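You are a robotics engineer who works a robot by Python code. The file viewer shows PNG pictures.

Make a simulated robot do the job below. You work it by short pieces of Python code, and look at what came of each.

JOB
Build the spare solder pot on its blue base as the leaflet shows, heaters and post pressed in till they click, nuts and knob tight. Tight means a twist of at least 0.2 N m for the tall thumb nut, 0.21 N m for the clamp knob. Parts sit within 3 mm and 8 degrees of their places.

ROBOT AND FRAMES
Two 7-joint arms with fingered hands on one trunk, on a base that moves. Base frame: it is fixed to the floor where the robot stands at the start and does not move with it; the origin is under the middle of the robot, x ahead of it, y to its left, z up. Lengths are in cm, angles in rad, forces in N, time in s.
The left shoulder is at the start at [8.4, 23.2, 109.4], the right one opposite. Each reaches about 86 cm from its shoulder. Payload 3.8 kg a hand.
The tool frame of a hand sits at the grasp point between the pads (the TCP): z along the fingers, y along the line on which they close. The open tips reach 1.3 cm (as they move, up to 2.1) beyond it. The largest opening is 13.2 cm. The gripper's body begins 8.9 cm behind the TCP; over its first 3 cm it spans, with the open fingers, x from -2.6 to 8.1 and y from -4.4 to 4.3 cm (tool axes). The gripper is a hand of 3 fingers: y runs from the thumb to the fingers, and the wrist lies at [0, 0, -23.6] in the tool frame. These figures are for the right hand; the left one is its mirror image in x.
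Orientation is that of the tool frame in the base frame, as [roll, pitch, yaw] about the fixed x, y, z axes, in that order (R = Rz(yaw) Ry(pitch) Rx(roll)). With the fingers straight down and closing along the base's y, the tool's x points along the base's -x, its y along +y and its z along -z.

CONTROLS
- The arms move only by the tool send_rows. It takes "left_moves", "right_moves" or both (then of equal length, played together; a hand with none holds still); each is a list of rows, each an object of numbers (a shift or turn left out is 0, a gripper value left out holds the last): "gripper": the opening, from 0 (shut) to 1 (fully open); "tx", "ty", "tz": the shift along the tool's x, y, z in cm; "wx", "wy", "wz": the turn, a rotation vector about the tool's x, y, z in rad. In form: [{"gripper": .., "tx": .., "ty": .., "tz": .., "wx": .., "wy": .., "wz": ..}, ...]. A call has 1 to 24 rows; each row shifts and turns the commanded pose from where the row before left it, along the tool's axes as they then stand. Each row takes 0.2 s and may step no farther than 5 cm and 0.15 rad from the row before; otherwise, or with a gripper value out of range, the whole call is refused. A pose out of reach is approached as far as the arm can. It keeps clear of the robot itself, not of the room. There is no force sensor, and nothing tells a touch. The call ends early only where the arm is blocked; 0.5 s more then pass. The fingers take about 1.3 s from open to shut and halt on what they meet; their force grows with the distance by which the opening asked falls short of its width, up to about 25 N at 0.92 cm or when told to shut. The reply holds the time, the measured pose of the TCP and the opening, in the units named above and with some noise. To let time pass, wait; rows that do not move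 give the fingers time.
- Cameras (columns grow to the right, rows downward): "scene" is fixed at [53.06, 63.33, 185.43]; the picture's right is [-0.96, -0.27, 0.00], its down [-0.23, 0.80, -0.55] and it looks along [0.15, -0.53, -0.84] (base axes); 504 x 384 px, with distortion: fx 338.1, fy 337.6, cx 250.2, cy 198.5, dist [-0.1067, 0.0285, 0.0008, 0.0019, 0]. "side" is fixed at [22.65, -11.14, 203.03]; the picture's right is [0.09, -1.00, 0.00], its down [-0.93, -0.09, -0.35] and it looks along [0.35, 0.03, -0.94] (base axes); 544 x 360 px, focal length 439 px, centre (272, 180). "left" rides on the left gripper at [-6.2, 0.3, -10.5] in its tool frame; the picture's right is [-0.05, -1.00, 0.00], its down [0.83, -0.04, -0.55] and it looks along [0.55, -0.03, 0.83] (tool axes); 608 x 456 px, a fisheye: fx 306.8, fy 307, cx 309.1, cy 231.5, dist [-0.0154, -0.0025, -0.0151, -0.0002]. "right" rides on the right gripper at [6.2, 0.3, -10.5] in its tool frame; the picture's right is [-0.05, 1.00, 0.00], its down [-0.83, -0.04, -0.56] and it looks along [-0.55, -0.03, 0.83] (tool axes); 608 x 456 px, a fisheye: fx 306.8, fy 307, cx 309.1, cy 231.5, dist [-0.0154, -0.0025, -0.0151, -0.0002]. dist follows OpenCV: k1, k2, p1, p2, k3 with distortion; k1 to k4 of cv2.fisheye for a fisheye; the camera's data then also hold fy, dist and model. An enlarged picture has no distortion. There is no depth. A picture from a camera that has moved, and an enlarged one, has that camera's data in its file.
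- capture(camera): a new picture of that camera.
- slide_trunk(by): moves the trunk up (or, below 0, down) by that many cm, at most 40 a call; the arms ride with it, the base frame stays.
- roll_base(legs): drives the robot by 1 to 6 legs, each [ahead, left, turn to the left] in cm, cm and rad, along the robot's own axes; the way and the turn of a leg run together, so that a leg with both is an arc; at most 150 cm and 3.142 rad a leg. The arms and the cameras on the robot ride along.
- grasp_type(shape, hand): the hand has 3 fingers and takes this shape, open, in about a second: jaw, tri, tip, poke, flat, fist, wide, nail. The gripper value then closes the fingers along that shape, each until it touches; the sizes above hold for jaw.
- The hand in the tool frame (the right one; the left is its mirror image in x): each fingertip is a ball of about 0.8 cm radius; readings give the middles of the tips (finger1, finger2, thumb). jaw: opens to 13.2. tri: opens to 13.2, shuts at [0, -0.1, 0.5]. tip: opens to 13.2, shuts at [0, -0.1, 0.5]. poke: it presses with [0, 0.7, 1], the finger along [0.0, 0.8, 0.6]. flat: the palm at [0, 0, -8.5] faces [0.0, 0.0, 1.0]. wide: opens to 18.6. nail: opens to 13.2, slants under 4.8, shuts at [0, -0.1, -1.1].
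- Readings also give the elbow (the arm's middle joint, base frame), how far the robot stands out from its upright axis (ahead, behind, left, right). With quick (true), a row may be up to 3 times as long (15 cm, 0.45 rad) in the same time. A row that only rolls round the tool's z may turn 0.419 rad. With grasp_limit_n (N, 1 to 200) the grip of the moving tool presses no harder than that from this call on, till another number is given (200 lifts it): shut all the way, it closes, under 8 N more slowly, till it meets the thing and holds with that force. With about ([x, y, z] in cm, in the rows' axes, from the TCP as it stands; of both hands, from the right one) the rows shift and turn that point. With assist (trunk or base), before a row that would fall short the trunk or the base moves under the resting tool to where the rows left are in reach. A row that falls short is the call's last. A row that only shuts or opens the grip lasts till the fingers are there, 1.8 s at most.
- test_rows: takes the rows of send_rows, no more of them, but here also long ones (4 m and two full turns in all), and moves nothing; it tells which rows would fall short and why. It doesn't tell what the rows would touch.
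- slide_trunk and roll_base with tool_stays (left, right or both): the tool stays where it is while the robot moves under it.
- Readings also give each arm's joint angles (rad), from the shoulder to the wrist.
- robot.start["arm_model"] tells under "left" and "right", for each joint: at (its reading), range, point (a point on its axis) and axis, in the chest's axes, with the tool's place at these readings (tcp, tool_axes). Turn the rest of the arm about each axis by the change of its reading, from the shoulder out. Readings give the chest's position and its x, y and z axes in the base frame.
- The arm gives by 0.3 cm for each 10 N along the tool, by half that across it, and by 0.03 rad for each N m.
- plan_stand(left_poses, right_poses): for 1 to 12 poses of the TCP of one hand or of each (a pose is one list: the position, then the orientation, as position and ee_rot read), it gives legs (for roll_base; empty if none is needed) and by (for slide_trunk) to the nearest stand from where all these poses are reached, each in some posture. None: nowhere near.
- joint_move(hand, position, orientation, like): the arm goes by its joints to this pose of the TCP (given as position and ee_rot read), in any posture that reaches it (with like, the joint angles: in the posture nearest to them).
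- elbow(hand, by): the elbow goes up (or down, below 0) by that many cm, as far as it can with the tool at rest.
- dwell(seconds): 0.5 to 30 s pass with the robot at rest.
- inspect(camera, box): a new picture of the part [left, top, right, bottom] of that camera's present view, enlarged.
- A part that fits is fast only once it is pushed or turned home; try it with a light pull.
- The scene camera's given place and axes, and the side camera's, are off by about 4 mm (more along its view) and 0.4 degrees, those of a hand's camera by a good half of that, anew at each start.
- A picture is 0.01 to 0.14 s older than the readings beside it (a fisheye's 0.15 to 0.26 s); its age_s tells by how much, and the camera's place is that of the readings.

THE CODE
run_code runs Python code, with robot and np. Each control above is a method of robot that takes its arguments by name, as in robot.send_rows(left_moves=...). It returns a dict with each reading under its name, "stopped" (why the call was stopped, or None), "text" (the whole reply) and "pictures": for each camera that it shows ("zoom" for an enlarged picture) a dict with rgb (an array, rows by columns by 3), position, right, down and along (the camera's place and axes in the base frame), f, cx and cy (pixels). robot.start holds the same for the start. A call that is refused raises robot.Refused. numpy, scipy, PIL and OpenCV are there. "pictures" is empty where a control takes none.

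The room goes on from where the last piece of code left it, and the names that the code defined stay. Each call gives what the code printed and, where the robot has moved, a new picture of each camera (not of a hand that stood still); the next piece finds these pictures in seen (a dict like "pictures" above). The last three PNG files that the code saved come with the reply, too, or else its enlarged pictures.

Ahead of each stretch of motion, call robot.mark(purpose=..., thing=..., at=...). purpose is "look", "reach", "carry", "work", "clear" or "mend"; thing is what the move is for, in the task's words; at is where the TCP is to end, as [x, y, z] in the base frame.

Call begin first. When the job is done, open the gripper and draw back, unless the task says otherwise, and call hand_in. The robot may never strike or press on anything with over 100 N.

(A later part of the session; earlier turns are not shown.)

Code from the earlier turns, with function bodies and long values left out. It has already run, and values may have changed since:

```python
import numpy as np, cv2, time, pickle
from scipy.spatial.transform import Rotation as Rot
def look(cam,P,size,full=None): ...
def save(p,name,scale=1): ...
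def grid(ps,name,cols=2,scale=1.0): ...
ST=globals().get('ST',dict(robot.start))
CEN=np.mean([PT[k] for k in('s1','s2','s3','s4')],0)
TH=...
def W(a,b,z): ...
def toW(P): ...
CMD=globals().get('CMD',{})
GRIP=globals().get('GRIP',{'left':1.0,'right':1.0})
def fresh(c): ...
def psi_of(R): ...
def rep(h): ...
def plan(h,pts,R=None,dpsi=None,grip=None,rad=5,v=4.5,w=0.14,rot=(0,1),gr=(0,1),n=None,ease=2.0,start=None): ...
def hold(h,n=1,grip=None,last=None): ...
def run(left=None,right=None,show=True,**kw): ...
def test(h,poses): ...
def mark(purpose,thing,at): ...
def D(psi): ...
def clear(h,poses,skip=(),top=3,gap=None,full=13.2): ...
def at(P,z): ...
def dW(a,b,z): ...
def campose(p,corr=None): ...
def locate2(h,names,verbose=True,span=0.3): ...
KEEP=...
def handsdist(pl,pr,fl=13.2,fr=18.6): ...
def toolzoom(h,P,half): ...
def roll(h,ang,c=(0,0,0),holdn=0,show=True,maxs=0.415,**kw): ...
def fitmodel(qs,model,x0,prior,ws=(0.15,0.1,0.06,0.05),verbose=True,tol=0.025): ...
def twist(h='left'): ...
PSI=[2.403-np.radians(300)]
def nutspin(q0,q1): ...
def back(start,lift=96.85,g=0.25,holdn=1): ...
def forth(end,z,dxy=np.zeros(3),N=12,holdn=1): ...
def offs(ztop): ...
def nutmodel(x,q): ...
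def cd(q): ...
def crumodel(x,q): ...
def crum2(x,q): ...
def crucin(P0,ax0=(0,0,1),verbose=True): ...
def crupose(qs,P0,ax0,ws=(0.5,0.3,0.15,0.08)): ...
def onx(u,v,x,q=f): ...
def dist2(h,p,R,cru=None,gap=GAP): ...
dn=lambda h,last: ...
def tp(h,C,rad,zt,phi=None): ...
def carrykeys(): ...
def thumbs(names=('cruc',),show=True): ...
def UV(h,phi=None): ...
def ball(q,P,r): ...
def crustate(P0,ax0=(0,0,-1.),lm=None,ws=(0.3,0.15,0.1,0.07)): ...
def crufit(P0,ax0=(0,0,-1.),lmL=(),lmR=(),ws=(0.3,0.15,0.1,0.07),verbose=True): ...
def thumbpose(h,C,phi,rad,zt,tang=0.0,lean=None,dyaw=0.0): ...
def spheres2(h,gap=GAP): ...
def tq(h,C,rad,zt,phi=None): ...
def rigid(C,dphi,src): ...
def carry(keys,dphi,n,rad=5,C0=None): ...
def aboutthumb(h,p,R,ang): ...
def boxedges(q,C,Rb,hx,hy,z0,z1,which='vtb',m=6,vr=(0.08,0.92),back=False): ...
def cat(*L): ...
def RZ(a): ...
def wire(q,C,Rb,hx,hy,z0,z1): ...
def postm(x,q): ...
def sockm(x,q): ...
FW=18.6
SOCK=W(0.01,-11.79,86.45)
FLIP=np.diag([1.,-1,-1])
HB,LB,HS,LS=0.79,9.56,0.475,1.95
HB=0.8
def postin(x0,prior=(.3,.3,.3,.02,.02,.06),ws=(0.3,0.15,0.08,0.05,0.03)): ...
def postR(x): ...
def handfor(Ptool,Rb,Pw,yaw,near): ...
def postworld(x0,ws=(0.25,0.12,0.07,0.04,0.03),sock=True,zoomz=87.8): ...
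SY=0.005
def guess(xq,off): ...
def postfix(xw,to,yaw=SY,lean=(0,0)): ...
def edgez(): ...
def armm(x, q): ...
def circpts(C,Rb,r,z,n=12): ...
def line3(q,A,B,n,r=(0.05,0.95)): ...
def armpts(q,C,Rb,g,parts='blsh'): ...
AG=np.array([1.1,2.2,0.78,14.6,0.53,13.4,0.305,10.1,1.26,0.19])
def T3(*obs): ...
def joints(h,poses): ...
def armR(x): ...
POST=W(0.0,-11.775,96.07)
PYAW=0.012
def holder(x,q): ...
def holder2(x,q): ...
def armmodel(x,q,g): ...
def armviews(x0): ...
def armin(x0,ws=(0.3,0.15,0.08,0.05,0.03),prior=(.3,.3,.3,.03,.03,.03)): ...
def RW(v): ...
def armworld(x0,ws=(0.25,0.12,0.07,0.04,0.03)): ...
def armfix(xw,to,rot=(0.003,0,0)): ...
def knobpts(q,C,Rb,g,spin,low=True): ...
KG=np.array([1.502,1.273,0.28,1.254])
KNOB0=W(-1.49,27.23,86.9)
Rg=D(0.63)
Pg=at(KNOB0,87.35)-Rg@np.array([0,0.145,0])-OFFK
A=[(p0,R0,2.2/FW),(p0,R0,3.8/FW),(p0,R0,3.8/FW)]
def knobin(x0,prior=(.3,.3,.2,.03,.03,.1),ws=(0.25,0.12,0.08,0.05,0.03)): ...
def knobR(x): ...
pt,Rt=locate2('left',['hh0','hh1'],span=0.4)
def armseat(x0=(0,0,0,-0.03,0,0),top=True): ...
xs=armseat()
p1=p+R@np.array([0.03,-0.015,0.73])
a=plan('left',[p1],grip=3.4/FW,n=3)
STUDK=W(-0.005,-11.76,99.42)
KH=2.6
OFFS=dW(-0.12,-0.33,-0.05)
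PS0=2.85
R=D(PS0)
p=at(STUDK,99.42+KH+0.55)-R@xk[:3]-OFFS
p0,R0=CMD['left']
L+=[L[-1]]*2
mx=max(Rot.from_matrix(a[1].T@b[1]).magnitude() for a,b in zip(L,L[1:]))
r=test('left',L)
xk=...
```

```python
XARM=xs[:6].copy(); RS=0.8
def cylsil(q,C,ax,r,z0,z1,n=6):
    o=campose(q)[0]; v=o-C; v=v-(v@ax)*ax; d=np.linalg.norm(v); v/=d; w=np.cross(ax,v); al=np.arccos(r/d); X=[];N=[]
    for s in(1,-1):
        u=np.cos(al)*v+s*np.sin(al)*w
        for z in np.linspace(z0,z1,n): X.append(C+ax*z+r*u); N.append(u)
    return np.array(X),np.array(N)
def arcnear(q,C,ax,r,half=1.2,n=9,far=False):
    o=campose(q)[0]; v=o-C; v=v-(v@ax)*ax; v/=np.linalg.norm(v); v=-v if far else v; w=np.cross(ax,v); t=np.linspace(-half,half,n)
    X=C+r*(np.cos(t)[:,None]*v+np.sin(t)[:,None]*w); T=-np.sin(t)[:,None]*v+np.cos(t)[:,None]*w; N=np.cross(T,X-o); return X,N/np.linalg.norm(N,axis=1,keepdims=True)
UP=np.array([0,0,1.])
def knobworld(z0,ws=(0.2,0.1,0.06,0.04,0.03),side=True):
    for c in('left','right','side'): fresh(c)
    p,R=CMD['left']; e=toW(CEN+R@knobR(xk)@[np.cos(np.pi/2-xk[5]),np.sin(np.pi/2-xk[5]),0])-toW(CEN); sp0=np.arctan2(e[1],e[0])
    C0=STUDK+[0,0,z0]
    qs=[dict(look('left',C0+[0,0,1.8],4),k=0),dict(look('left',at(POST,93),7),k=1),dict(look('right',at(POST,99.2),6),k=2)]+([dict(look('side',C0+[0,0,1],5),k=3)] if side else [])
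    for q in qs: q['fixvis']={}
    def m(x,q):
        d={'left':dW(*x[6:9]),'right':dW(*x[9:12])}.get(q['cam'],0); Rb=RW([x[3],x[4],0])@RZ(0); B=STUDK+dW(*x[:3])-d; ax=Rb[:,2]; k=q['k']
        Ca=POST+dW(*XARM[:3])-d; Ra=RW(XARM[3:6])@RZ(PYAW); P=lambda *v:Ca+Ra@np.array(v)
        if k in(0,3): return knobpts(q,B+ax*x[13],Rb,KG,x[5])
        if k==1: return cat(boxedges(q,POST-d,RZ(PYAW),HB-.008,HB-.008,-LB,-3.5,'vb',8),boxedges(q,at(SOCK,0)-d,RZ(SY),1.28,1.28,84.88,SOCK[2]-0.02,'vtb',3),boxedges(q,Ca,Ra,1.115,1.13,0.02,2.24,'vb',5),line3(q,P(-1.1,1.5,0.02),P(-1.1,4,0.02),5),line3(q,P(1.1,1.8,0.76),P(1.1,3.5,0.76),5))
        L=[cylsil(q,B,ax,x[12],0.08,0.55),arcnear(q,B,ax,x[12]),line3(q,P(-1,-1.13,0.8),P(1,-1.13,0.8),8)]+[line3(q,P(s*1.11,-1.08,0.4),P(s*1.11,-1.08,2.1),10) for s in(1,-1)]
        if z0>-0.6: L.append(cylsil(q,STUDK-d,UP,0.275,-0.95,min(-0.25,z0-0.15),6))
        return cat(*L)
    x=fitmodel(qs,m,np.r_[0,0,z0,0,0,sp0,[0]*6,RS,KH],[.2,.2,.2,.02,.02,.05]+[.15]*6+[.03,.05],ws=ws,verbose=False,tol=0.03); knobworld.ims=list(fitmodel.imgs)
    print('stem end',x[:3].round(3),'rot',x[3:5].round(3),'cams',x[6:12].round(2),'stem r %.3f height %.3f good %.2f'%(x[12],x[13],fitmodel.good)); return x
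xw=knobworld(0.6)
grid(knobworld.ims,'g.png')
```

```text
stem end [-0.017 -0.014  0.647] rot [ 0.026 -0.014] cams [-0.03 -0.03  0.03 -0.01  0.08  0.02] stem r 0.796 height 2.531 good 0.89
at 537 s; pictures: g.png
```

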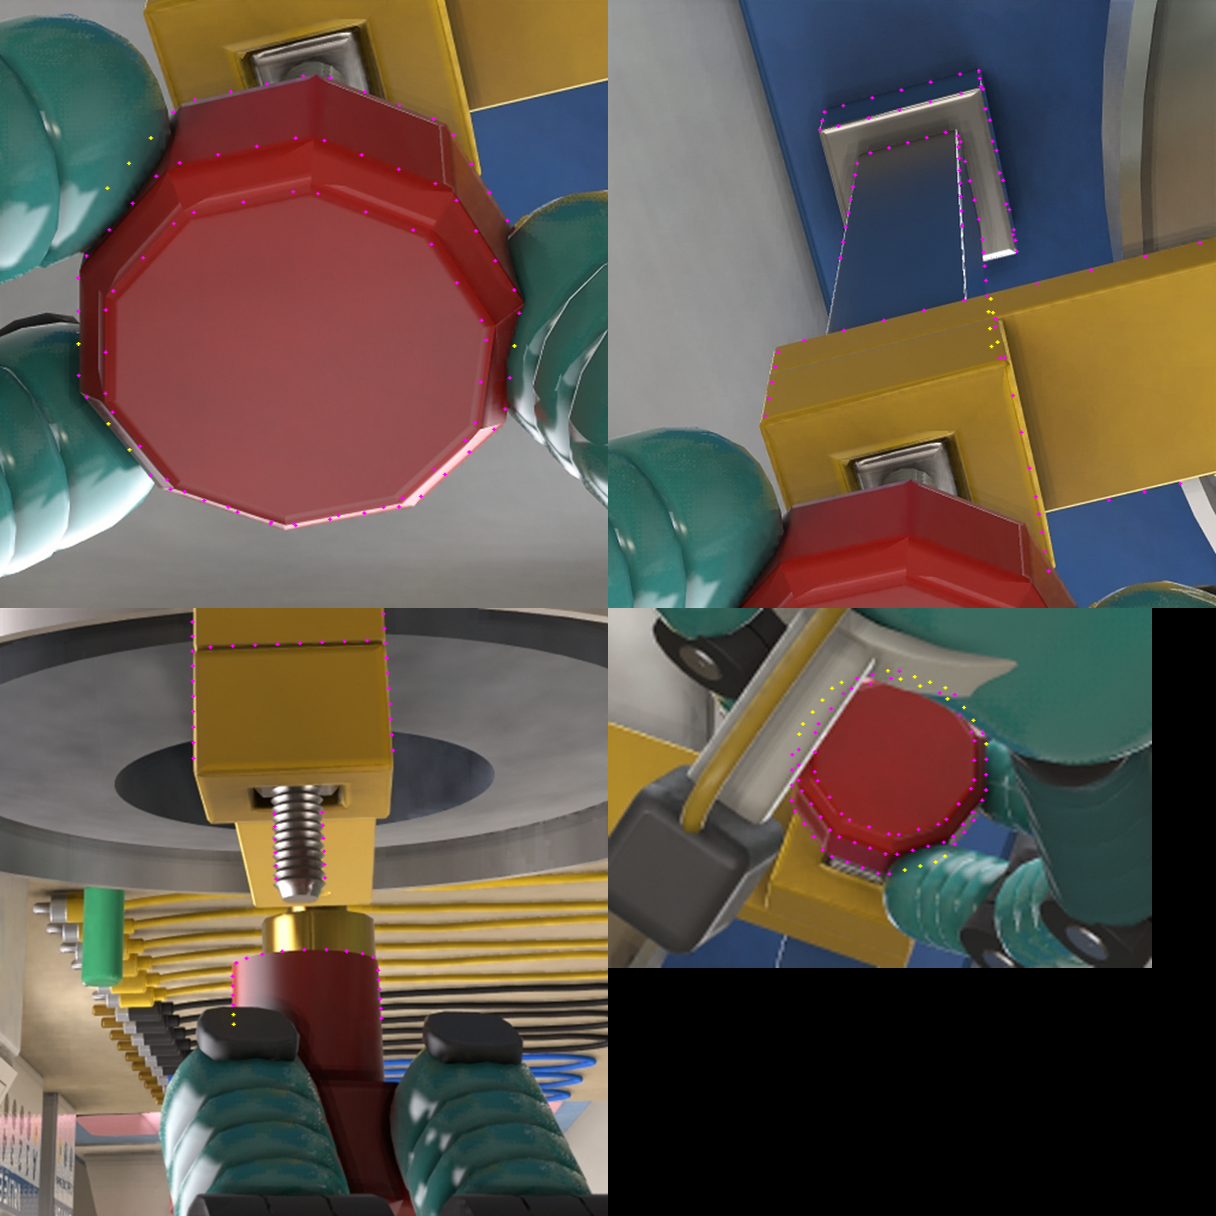

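```python
KH=2.55
p=CMD['left'][0]+dW(0.035,0.01,-0.3)
a=plan('left',[p,p-[0,0,0.85]],n=5,rad=0.1)
mark('carry','clamp knob',a[-1][0])
run(left=a+[a[-1]]*2)
xk=knobin(xk); xw=knobworld(-0.5)
grid(knobworld.ims[:3:2],'g.png')
```

```text
left W[ -0.04 -11.7  101.16] psi 2.855 tilt [-0.0038 -0.0042] gap 2.17 | meas-cmd W[-0.18 -0.47  0.06] rot [-0.0042  0.0038  0.0049] | q [ 2.69  0.41 -1.71  1.36 -0.85  1.39  2.65] t 538.7
knob in hand [ 0.056  0.172 -0.403  0.013 -0.026  0.034] good 0.86 tips [[-1.26, 1.97, 0.54], [1.19, 1.91, 0.48], [0.0, -1.94, 0.44]]
stem end [ 0.088  0.08  -0.509] rot [ 0.047 -0.035] cams [ 0.01  0.14 -0.02 -0.01  0.04  0.03] stem r 0.799 height 2.488 good 0.87
at 539 s; pictures: scene, left, side, g.png
```

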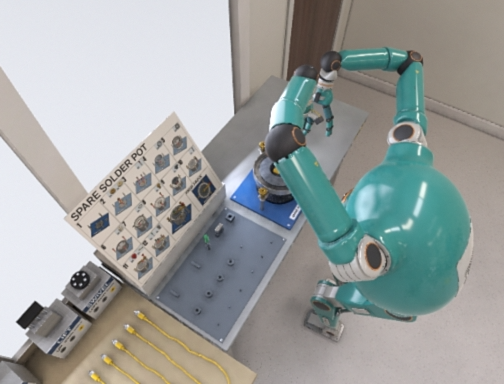

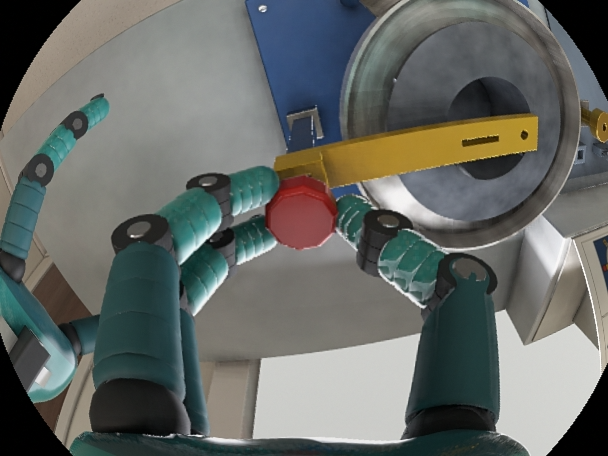

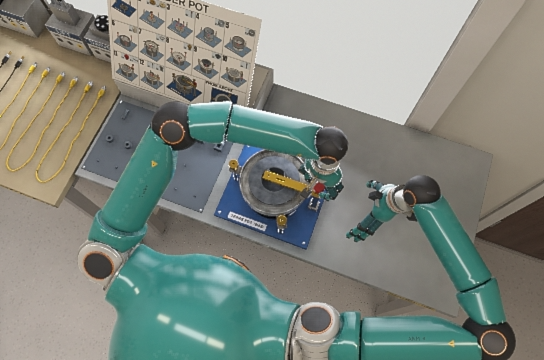

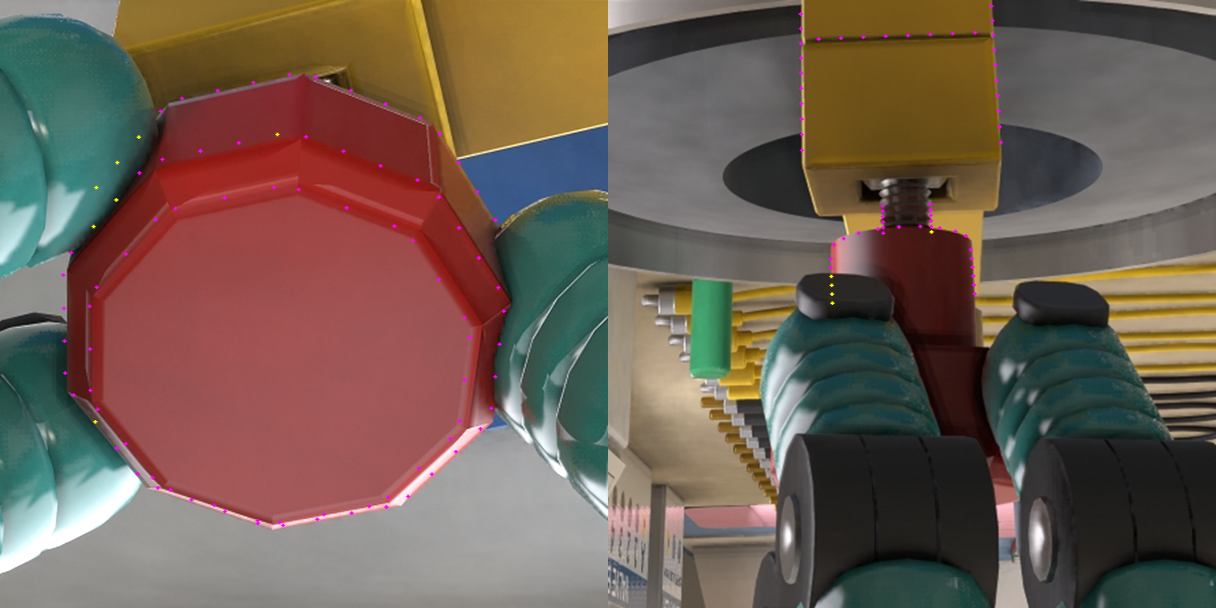

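```python
def gapz(z0,lines=True):
    """stem's end over the stud's tip, from the right camera, with the arm's block as the mark"""
    fresh('right'); q=look('right',at(POST,98.3),5)
    def m(x,q):
        d=dW(x[2],0.06,x[3]); B=STUDK+dW(x[0],0,x[1])-d; Ca=POST+dW(*XARM[:3])-d; Ra=RW(XARM[3:6])@RZ(PYAW); P=lambda *v:Ca+Ra@np.array(v)
        return cat(cylsil(q,B,UP,0.8,0.08,0.5,4),arcnear(q,B,UP,0.8,1.1,13),*[line3(q,POST-d+RZ(PYAW)@[s*.795,-.78,-0.9],POST-d+RZ(PYAW)@[s*.795,-.78,-0.2],4) for s in(1,-1)],line3(q,P(-1,-1.13,0.8),P(1,-1.13,0.8),8),line3(q,P(-1,-1.12,0.01),P(1,-1.12,0.01),8))
    x=fitmodel([q],m,[0,z0,0,0.02],[.1,.2,.15,.15],ws=(0.2,0.1,0.05,0.03),verbose=False); gapz.im=fitmodel.imgs[0]
    print('   stem end a %.3f z %.3f (gap %.2f) cam %s good %.2f | cmd z %.2f'%(x[0],x[1],x[1]+1.09,x[2:].round(2),fitmodel.good,CMD['left'][0][2])); return x[1]
gapz(-0.5)
a=plan('left',[CMD['left'][0]+dW(-0.03,0,-0.35)],n=3)
mark('work','clamp knob',a[-1][0])
run(left=a+[a[-1]]*2)
zk=gapz(-0.72); xk=knobin(xk)
grid([gapz.im,knobin.im],'g.png')
```

```text
stem end a 0.032 z -0.534 (gap 0.56) cam [-0.05  0.01] good 0.69 | cmd z 101.10
left W[  0.01 -11.63 100.86] psi 2.855 tilt [-0.0057 -0.0054] gap 2.17 | meas-cmd W[-0.1  -0.4   0.11] rot [-0.0054  0.0057  0.0049] | q [ 2.69  0.41 -1.71  1.37 -0.85  1.38  2.65] t 539.8
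   stem end a 0.024 z -0.779 (gap 0.31) cam [-0.   -0.01] good 0.73 | cmd z 100.75
knob in hand [ 0.05   0.155 -0.43   0.006 -0.022  0.039] good 0.92 tips [[-1.26, 1.97, 0.54], [1.19, 1.91, 0.48], [0.0, -1.94, 0.44]]
at 540 s; pictures: scene, side, g.png
```

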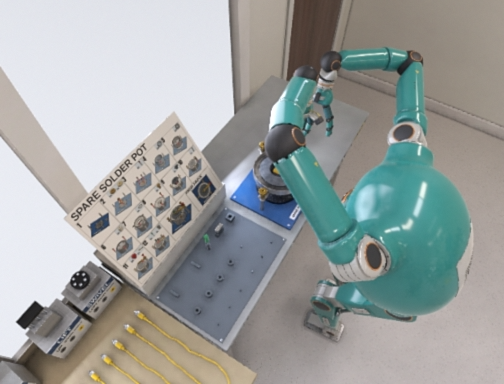

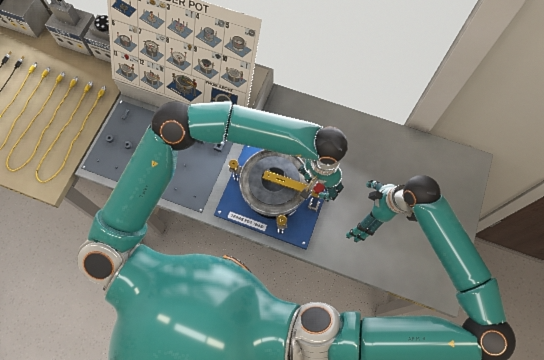

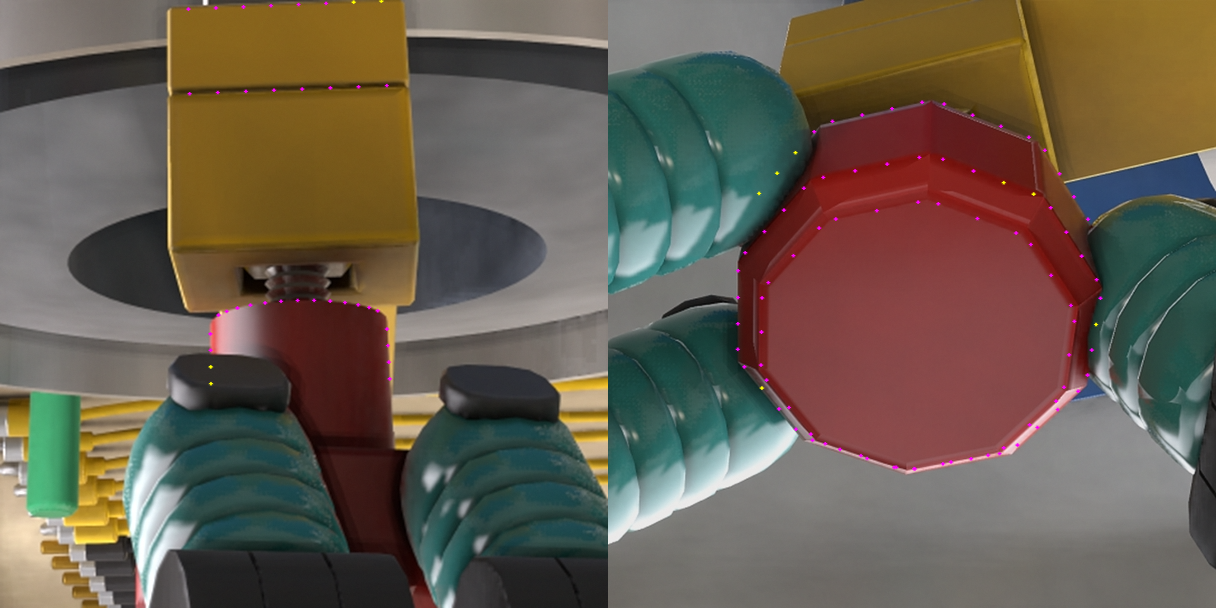

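```python
AB=np.array([0.03,0.15,0.0]); PSI[0]=2.85
mark('work','clamp knob',CMD['left'][0])
run(left=[(CMD['left'][0]-[0,0,0.1],CMD['left'][1],0)],show=False)
roll('left',2.85+2.6,AB,holdn=1); PSI[0]=-2.6
zk=gapz(-0.85); xk=knobin(xk)
grid([gapz.im,knobin.im],'g.png')
```

```text
left W[ -0.18 -11.61 100.86] psi -2.595 tilt [-0.0029 -0.0045] gap 2.17 | meas-cmd W[-0.17 -0.34  0.21] rot [-0.0045  0.0029  0.0047] | q [ 2.33  0.35 -1.16  1.37 -1.33  1.76 -2.6 ] t 543.7
   stem end a 0.017 z -0.837 (gap 0.25) cam [-0.02  0.02] good 0.76 | cmd z 100.65
knob in hand [ 0.002  0.127 -0.479 -0.011  0.011  0.021] good 0.92 tips [[-1.26, 1.97, 0.54], [1.19, 1.91, 0.48], [0.0, -1.94, 0.44]]
at 544 s; pictures: scene, left, side, g.png
```

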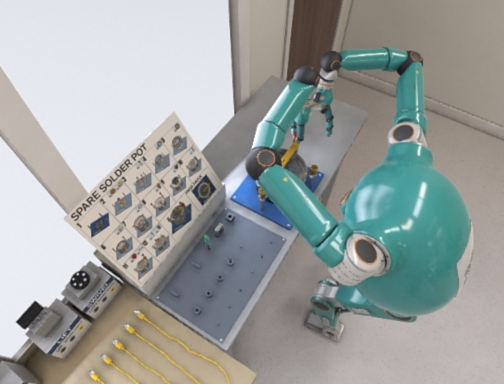

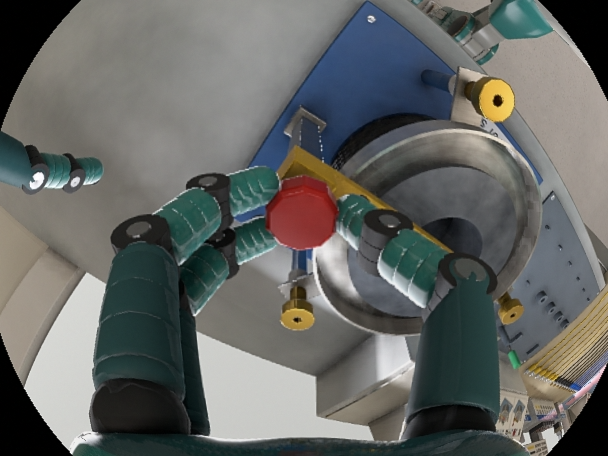

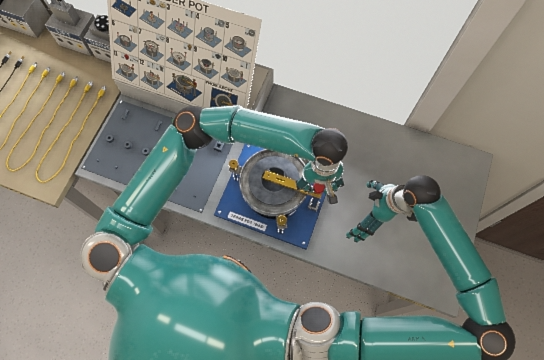

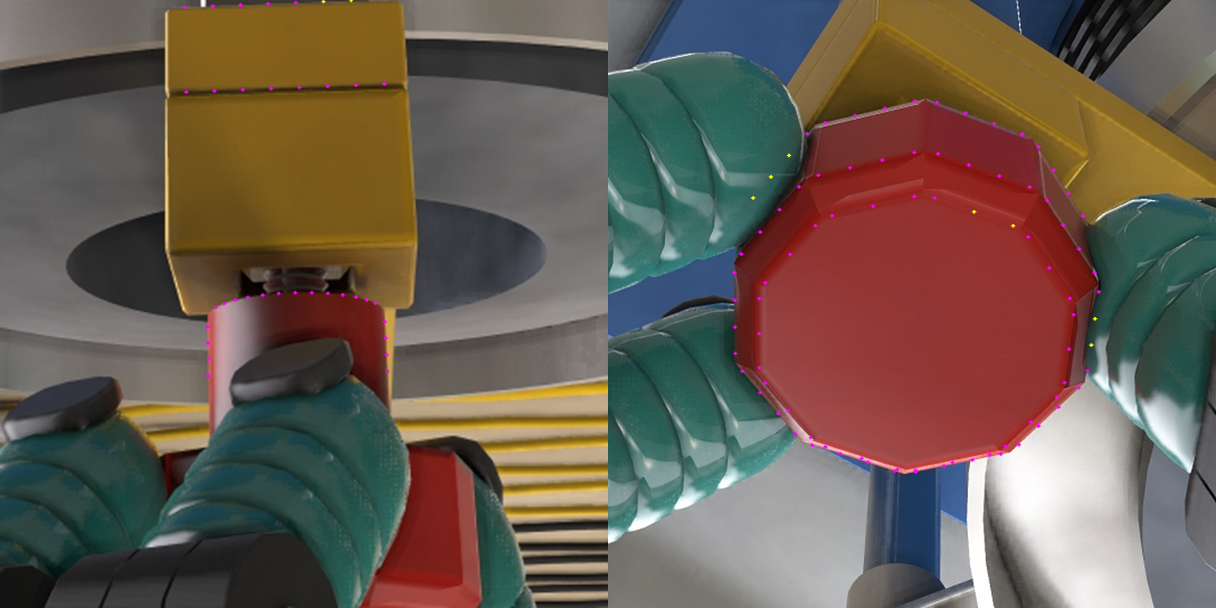

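```python
AB=np.array([0.02,0.145,0.0]); ST9=9*np.pi/5
def kback(z,start):
    p,R=CMD['left']; run(left=[(at(p,z),R,3.7/FW)]*2,show=False); roll('left',-(start-PSI[0]),AB,show=False); PSI[0]=start
def kforth(end,N=12,d=np.zeros(3),holdn=0):
    p,R=CMD['left']; run(left=[(p+d,R,2.9/FW)],show=False); run(left=hold('left',1,0),show=False,grasp_limit_n=N)
    roll('left',PSI[0]-end,AB,holdn=holdn,show=False); PSI[0]=end; rep('left')
GRIP['left']=2.17/FW
mark('work','clamp knob',at(CMD['left'][0],100.95))
kback(100.95,-2.6+ST9)
xk=knobin([0.02,0.145,-0.32,0,0,0.02],prior=(.2,.2,.15,.01,.01,.1)); gapz(zk); im0=[gapz.im,knobin.im]
grid(im0,'g.png')
```

```text
knob in hand [ 0.066  0.177 -0.288  0.001 -0.019  0.01 ] good 0.97 tips [[-1.14, 2.69, 0.52], [1.14, 2.68, 0.51], [0.04, -2.7, 0.42]]
   stem end a 0.032 z -0.835 (gap 0.25) cam [-0.03  0.03] good 0.69 | cmd z 100.95
at 548 s; pictures: scene, left, side, g.png
```

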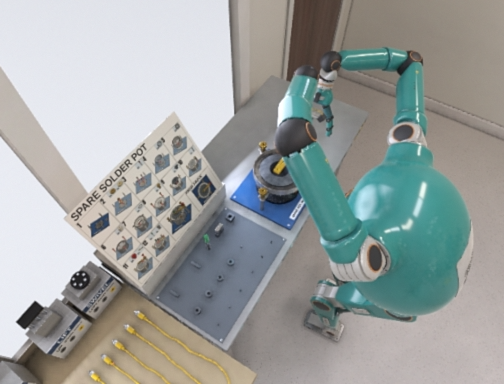

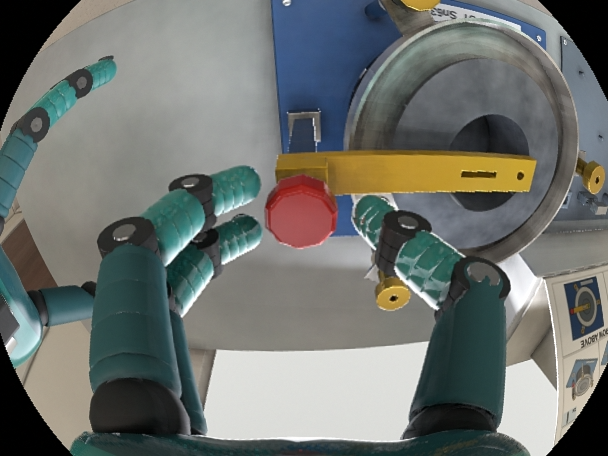

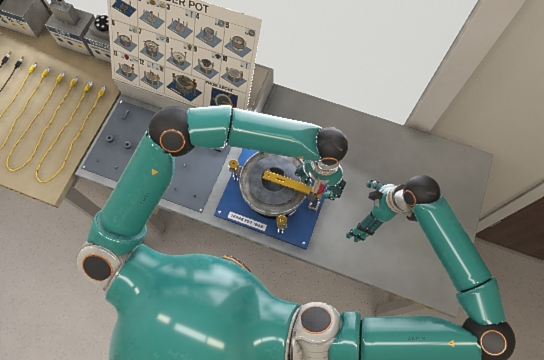

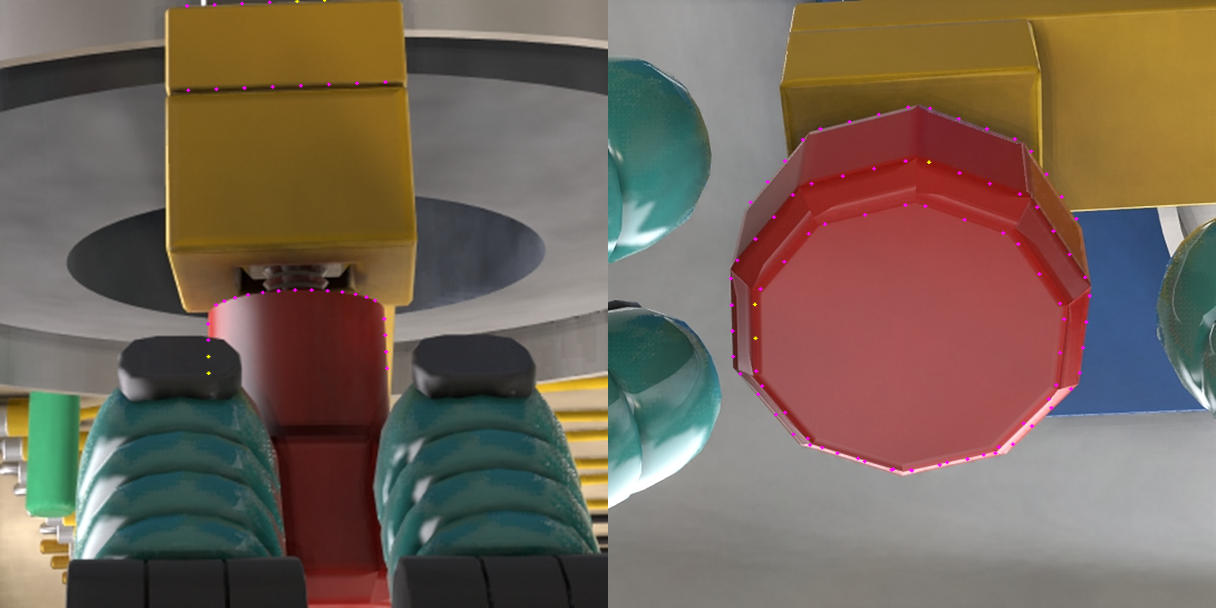

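```python
kforth(-2.6,d=CMD['left'][1]@np.array([0.03,0.02,0.06]))
zk=gapz(zk-0.08); xk=knobin([0.02,0.145,-0.33,0,0,0.02],prior=(.2,.2,.15,.01,.01,.1))
grid([gapz.im,knobin.im],'g.png')
```

```text
left W[ -0.06 -11.73 100.89] psi -2.591 tilt [-0.0087  0.0012] gap 2.38 | meas-cmd W[-0.09 -0.44  0.  ] rot [0.0013 0.0087 0.0087] | q [ 2.32  0.35 -1.14  1.36 -1.34  1.78 -2.6 ] t 553.9
   stem end a 0.017 z -0.921 (gap 0.17) cam [-0.01  0.03] good 0.69 | cmd z 100.89
knob in hand [ 0.003  0.096 -0.388 -0.008  0.012 -0.003] good 0.93 tips [[-1.22, 1.9, 0.52], [1.27, 1.92, 0.53], [-0.07, -2.05, 0.37]]
at 554 s; pictures: scene, left, side, g.png
```

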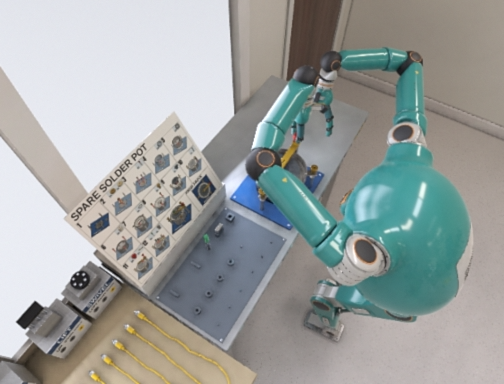

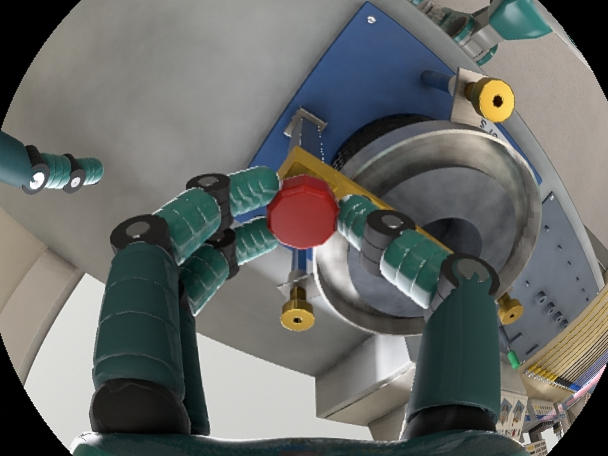

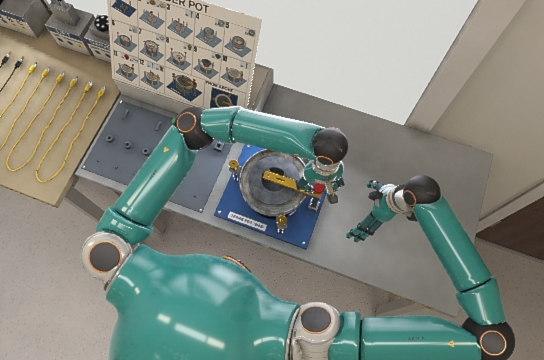

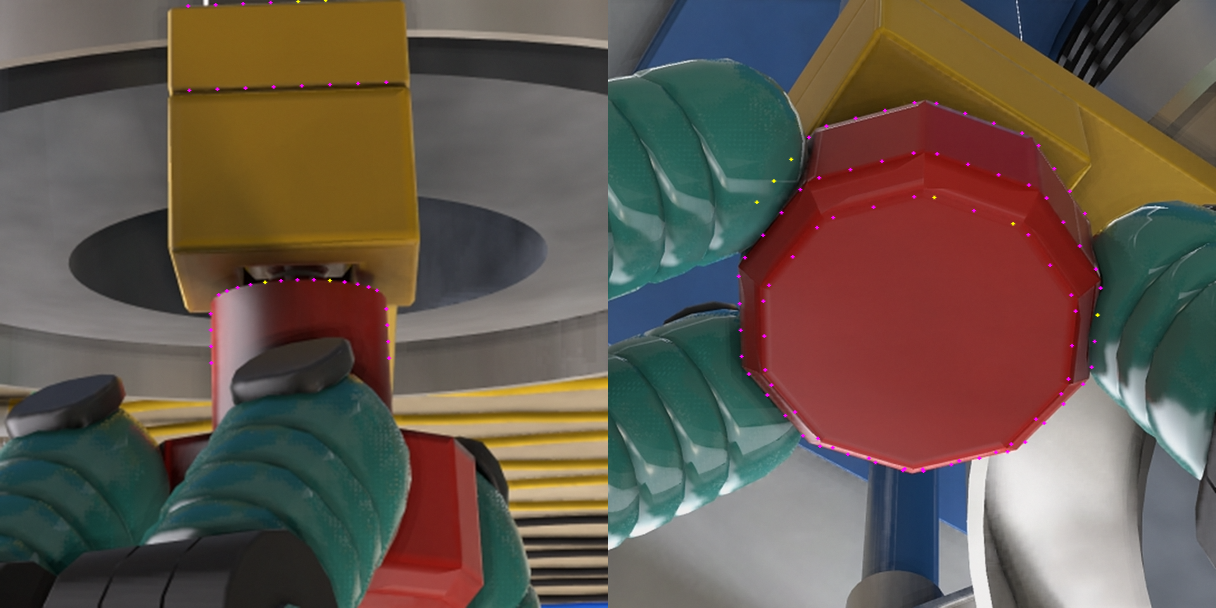

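```python
kback(100.86,-2.6+ST9)
kforth(-2.6,d=np.array([0,0,-0.06]))
zk=gapz(zk-0.085); xk=knobin([0.02,0.12,-0.36,0,0,0.0],prior=(.2,.2,.15,.01,.01,.1)); im0=[gapz.im,knobin.im]
def armyaw(x0):
    for c in('side','scene'): fresh(c)
    qs=[dict(look('side',at(POST,96.5)+dW(0,9,0),10),k=2),dict(look('scene',at(POST,96.5)+dW(0,9,0),10),k=4)]
    for q in qs: q['fixvis']={}
    x=fitmodel(qs,lambda x,q:armpts(q,POST+dW(*x[:3]),RW(x[3:6])@RZ(PYAW),AG,'lsh'),x0,[.03,.03,.02,.02,.01,.05],ws=(0.5,0.3,0.15,0.08,0.05),verbose=False,tol=0.035); armyaw.ims=list(fitmodel.imgs)
    print('arm',x[:3].round(3),'rot',x[3:].round(4),'round hole',toW(POST+dW(*x[:3])+RW(x[3:6])@RZ(PYAW)@[0,13.4,0.78]).round(2),'good %.2f'%fitmodel.good); return x
xy=armyaw(XARM)
grid(im0+armyaw.ims,'g.png')
```

```text
left W[ -0.21 -11.68 100.88] psi -2.596 tilt [-0.0041 -0.0039] gap 2.23 | meas-cmd W[-0.24 -0.38  0.08] rot [-0.0038  0.0041  0.0037] | q [ 2.3   0.34 -1.14  1.36 -1.35  1.78 -2.6 ] t 565.1
   stem end a 0.022 z -1.012 (gap 0.08) cam [-0.03  0.02] good 0.73 | cmd z 100.80
knob in hand [-0.057  0.078 -0.341 -0.007  0.009 -0.018] good 0.90 tips [[-1.15, 1.95, 0.55], [1.21, 1.88, 0.5], [0.03, -1.95, 0.44]]
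arm [ 0.027 -0.033  0.014] rot [-0.0217 -0.0054 -0.0121] round hole [ 0.03  1.61 96.57] good 0.75
at 565 s; pictures: scene, side, g.png
```

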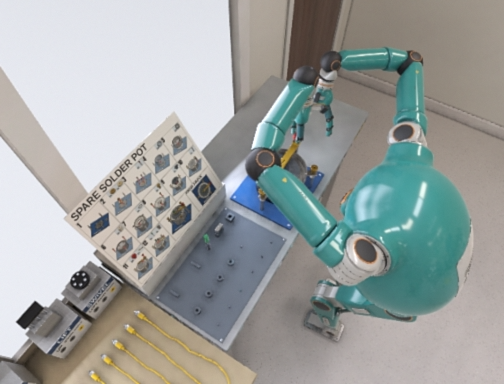

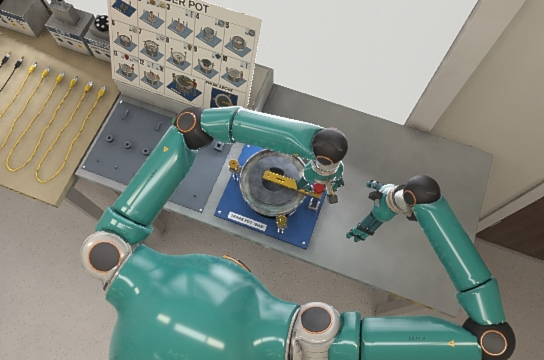

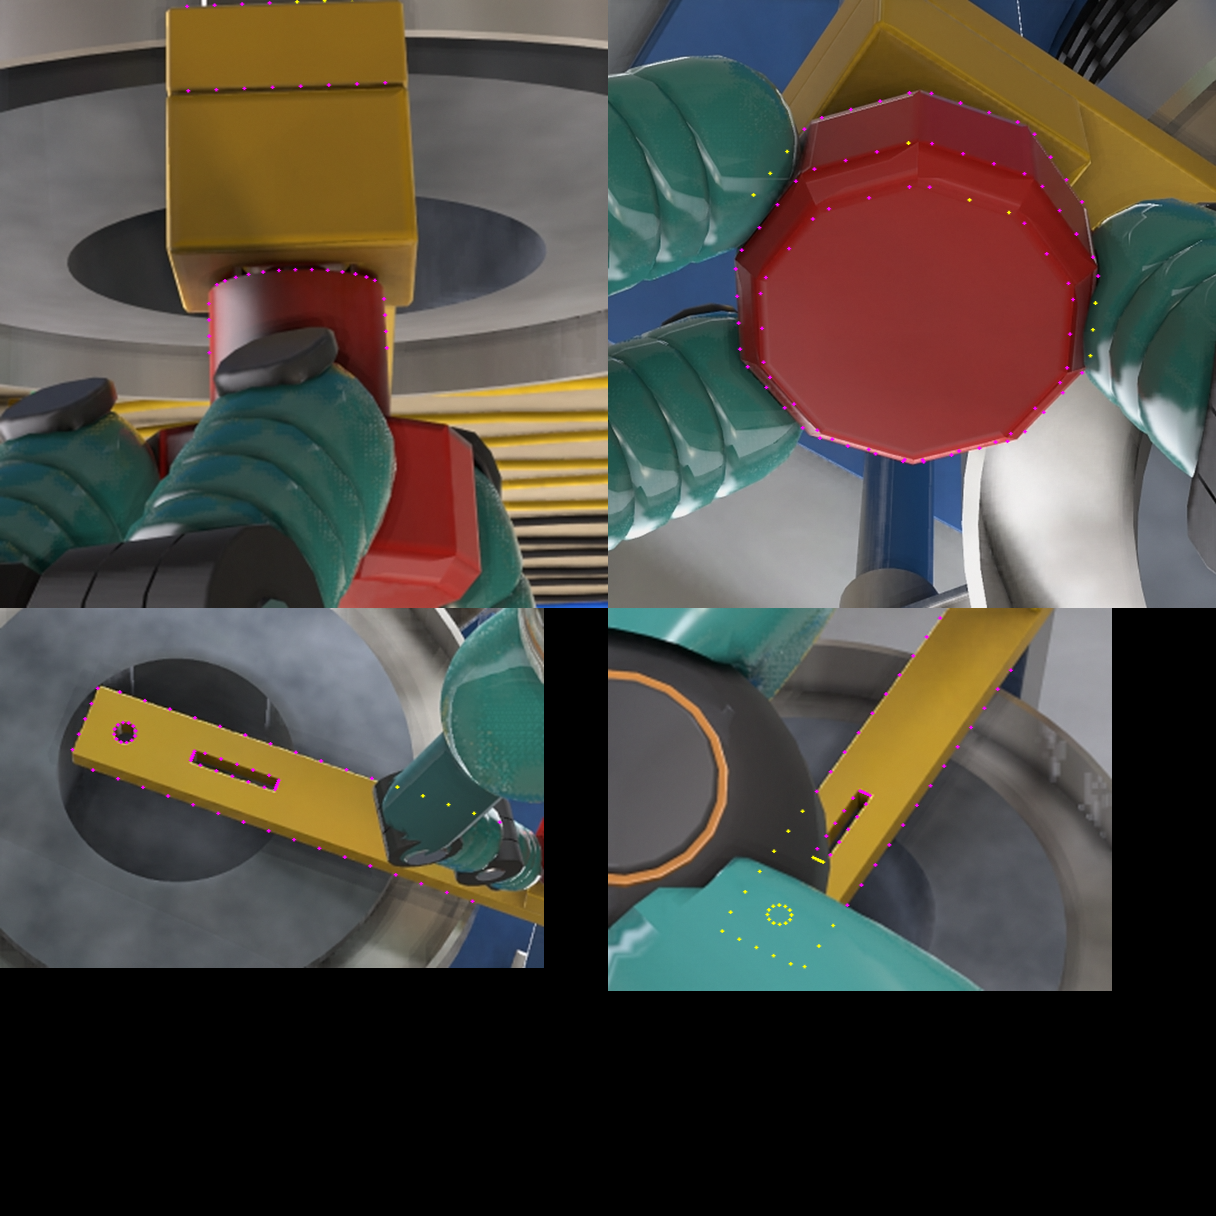

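```python
kback(100.78,-2.6+ST9)
kforth(-0.3,d=np.array([0,0,-0.06])+dW(0.02,0,0),holdn=1)
zk=gapz(zk-0.05); xk=knobin([0.0,0.12,-0.36,0,0,0.0],prior=(.2,.2,.15,.01,.01,.1)); im0=[gapz.im,knobin.im]
xy=armyaw(xy)
grid(im0+armyaw.ims,'g.png')
```

```text
left W[ -0.12 -11.94 100.73] psi -0.302 tilt [-0.005  -0.0022] gap 2.12 | meas-cmd W[-0.23 -0.39  0.01] rot [-0.0022  0.005  -0.0023] | q [ 2.41  0.38 -1.31  1.36 -1.21  1.65 -0.35] t 574.6
   stem end a 0.005 z -1.108 (gap -0.02) cam [ 0.04 -0.05] good 0.76 | cmd z 100.72
knob in hand [-0.054  0.033 -0.358 -0.008 -0.009 -0.029] good 0.92 tips [[-1.2, 1.75, 0.45], [1.22, 1.71, 0.51], [-0.01, -2.07, 0.38]]
arm [ 0.03  -0.018  0.012] rot [-0.0343 -0.0055 -0.0168] round hole [ 0.09  1.63 96.4 ] good 0.57
at 575 s; pictures: scene, left, side, g.png
```

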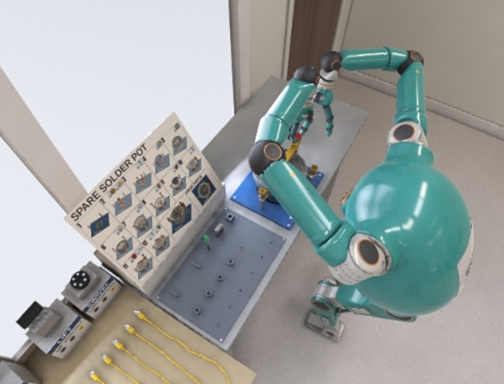

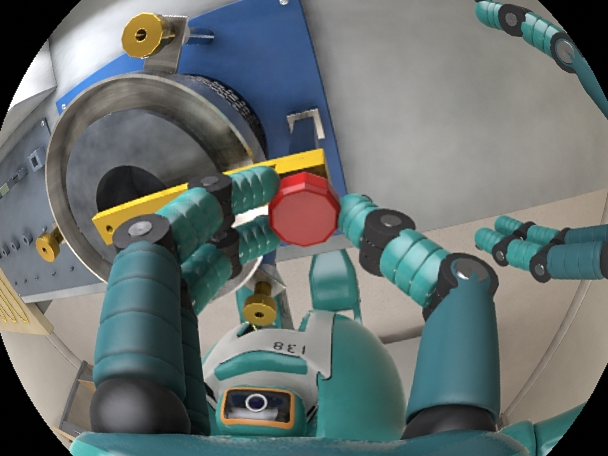

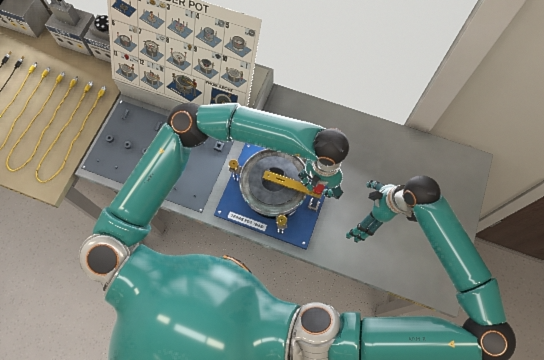

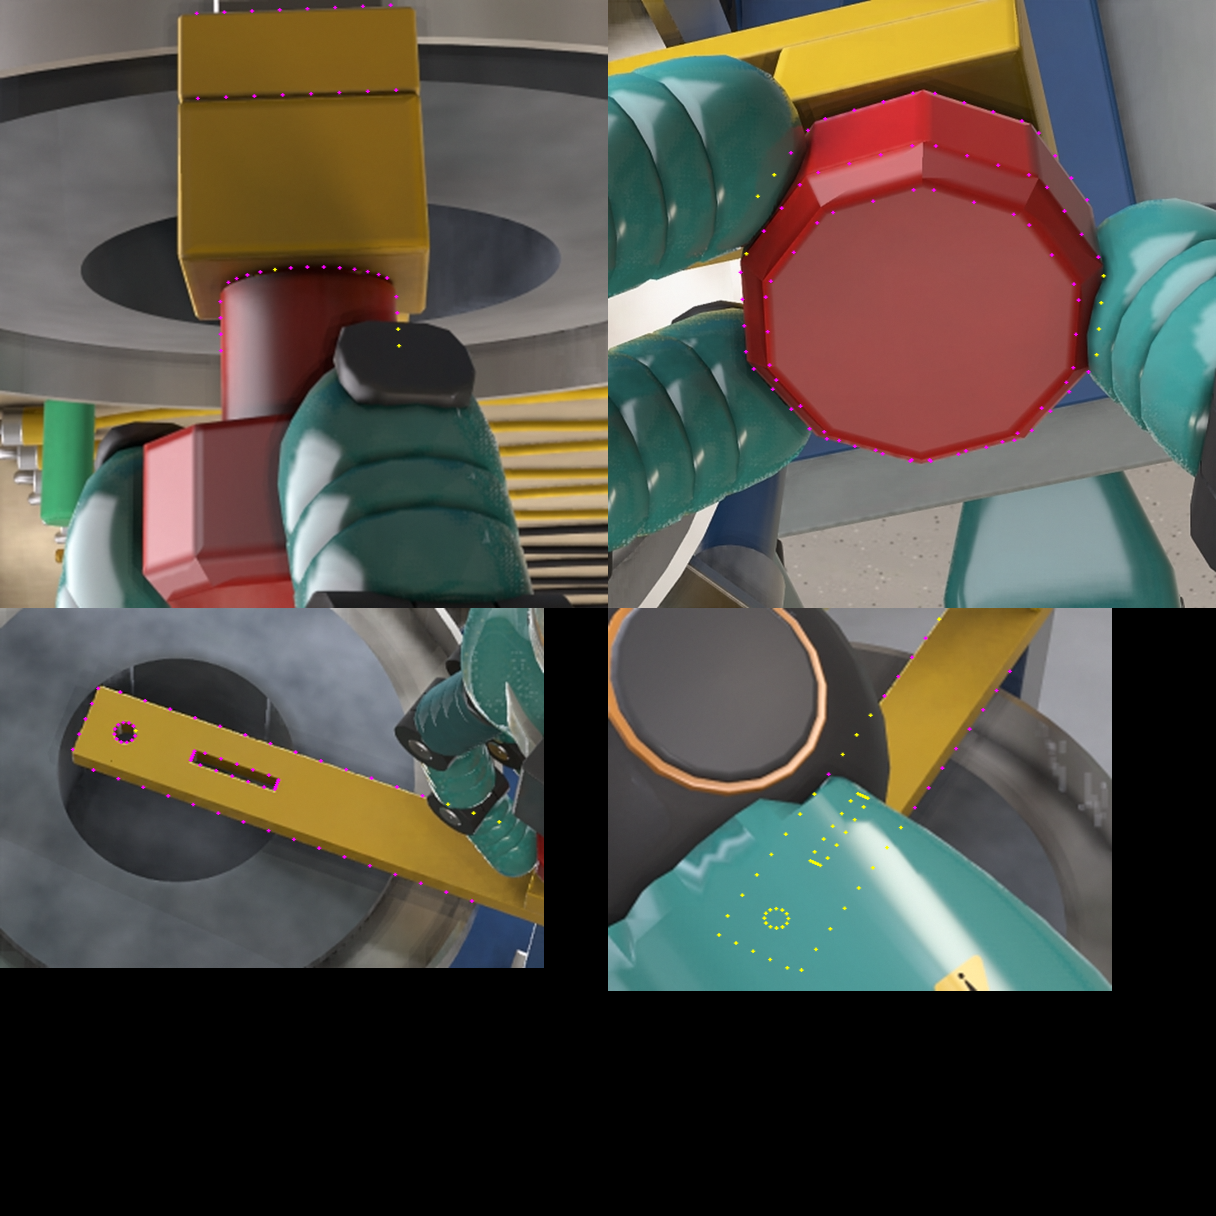

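```python
def kcheck():
    global xk,xy,zk
    zk=gapz(zk); xk=knobin(xk,prior=(.2,.2,.1,.01,.01,.2)); xy=armyaw(np.r_[XARM[:3],-0.015,-0.003,xy[5]]); print('   psi %.2f lag %.4f q7 %.3f'%(PSI[0],twist(),ST['left_joint angles'][6]))
    grid([gapz.im,knobin.im]+armyaw.ims,'g.png')
roll('left',1.2,AB,holdn=1); PSI[0]-=1.2
kcheck()
```

```text
left W[ -0.2  -11.81 100.66] psi -1.499 tilt [-0.0047 -0.0001] gap 2.10 | meas-cmd W[-0.19 -0.37 -0.06] rot [-0.0001  0.0047  0.0007] | q [ 2.35  0.36 -1.2   1.36 -1.29  1.73 -1.51] t 575.7
   stem end a 0.006 z -1.261 (gap -0.17) cam [ 0.04 -0.03] good 0.80 | cmd z 100.72
knob in hand [-0.072  0.026 -0.297 -0.008  0.009 -0.031] good 0.90 tips [[-1.2, 1.75, 0.45], [1.22, 1.71, 0.51], [-0.01, -2.07, 0.38]]
arm [ 0.027 -0.041  0.006] rot [-0.0226 -0.0104 -0.0133] round hole [ 0.04  1.6  96.55] good 0.71
   psi -1.50 lag 0.0007 q7 -1.513
at 576 s; pictures: scene, left, side, g.png
```

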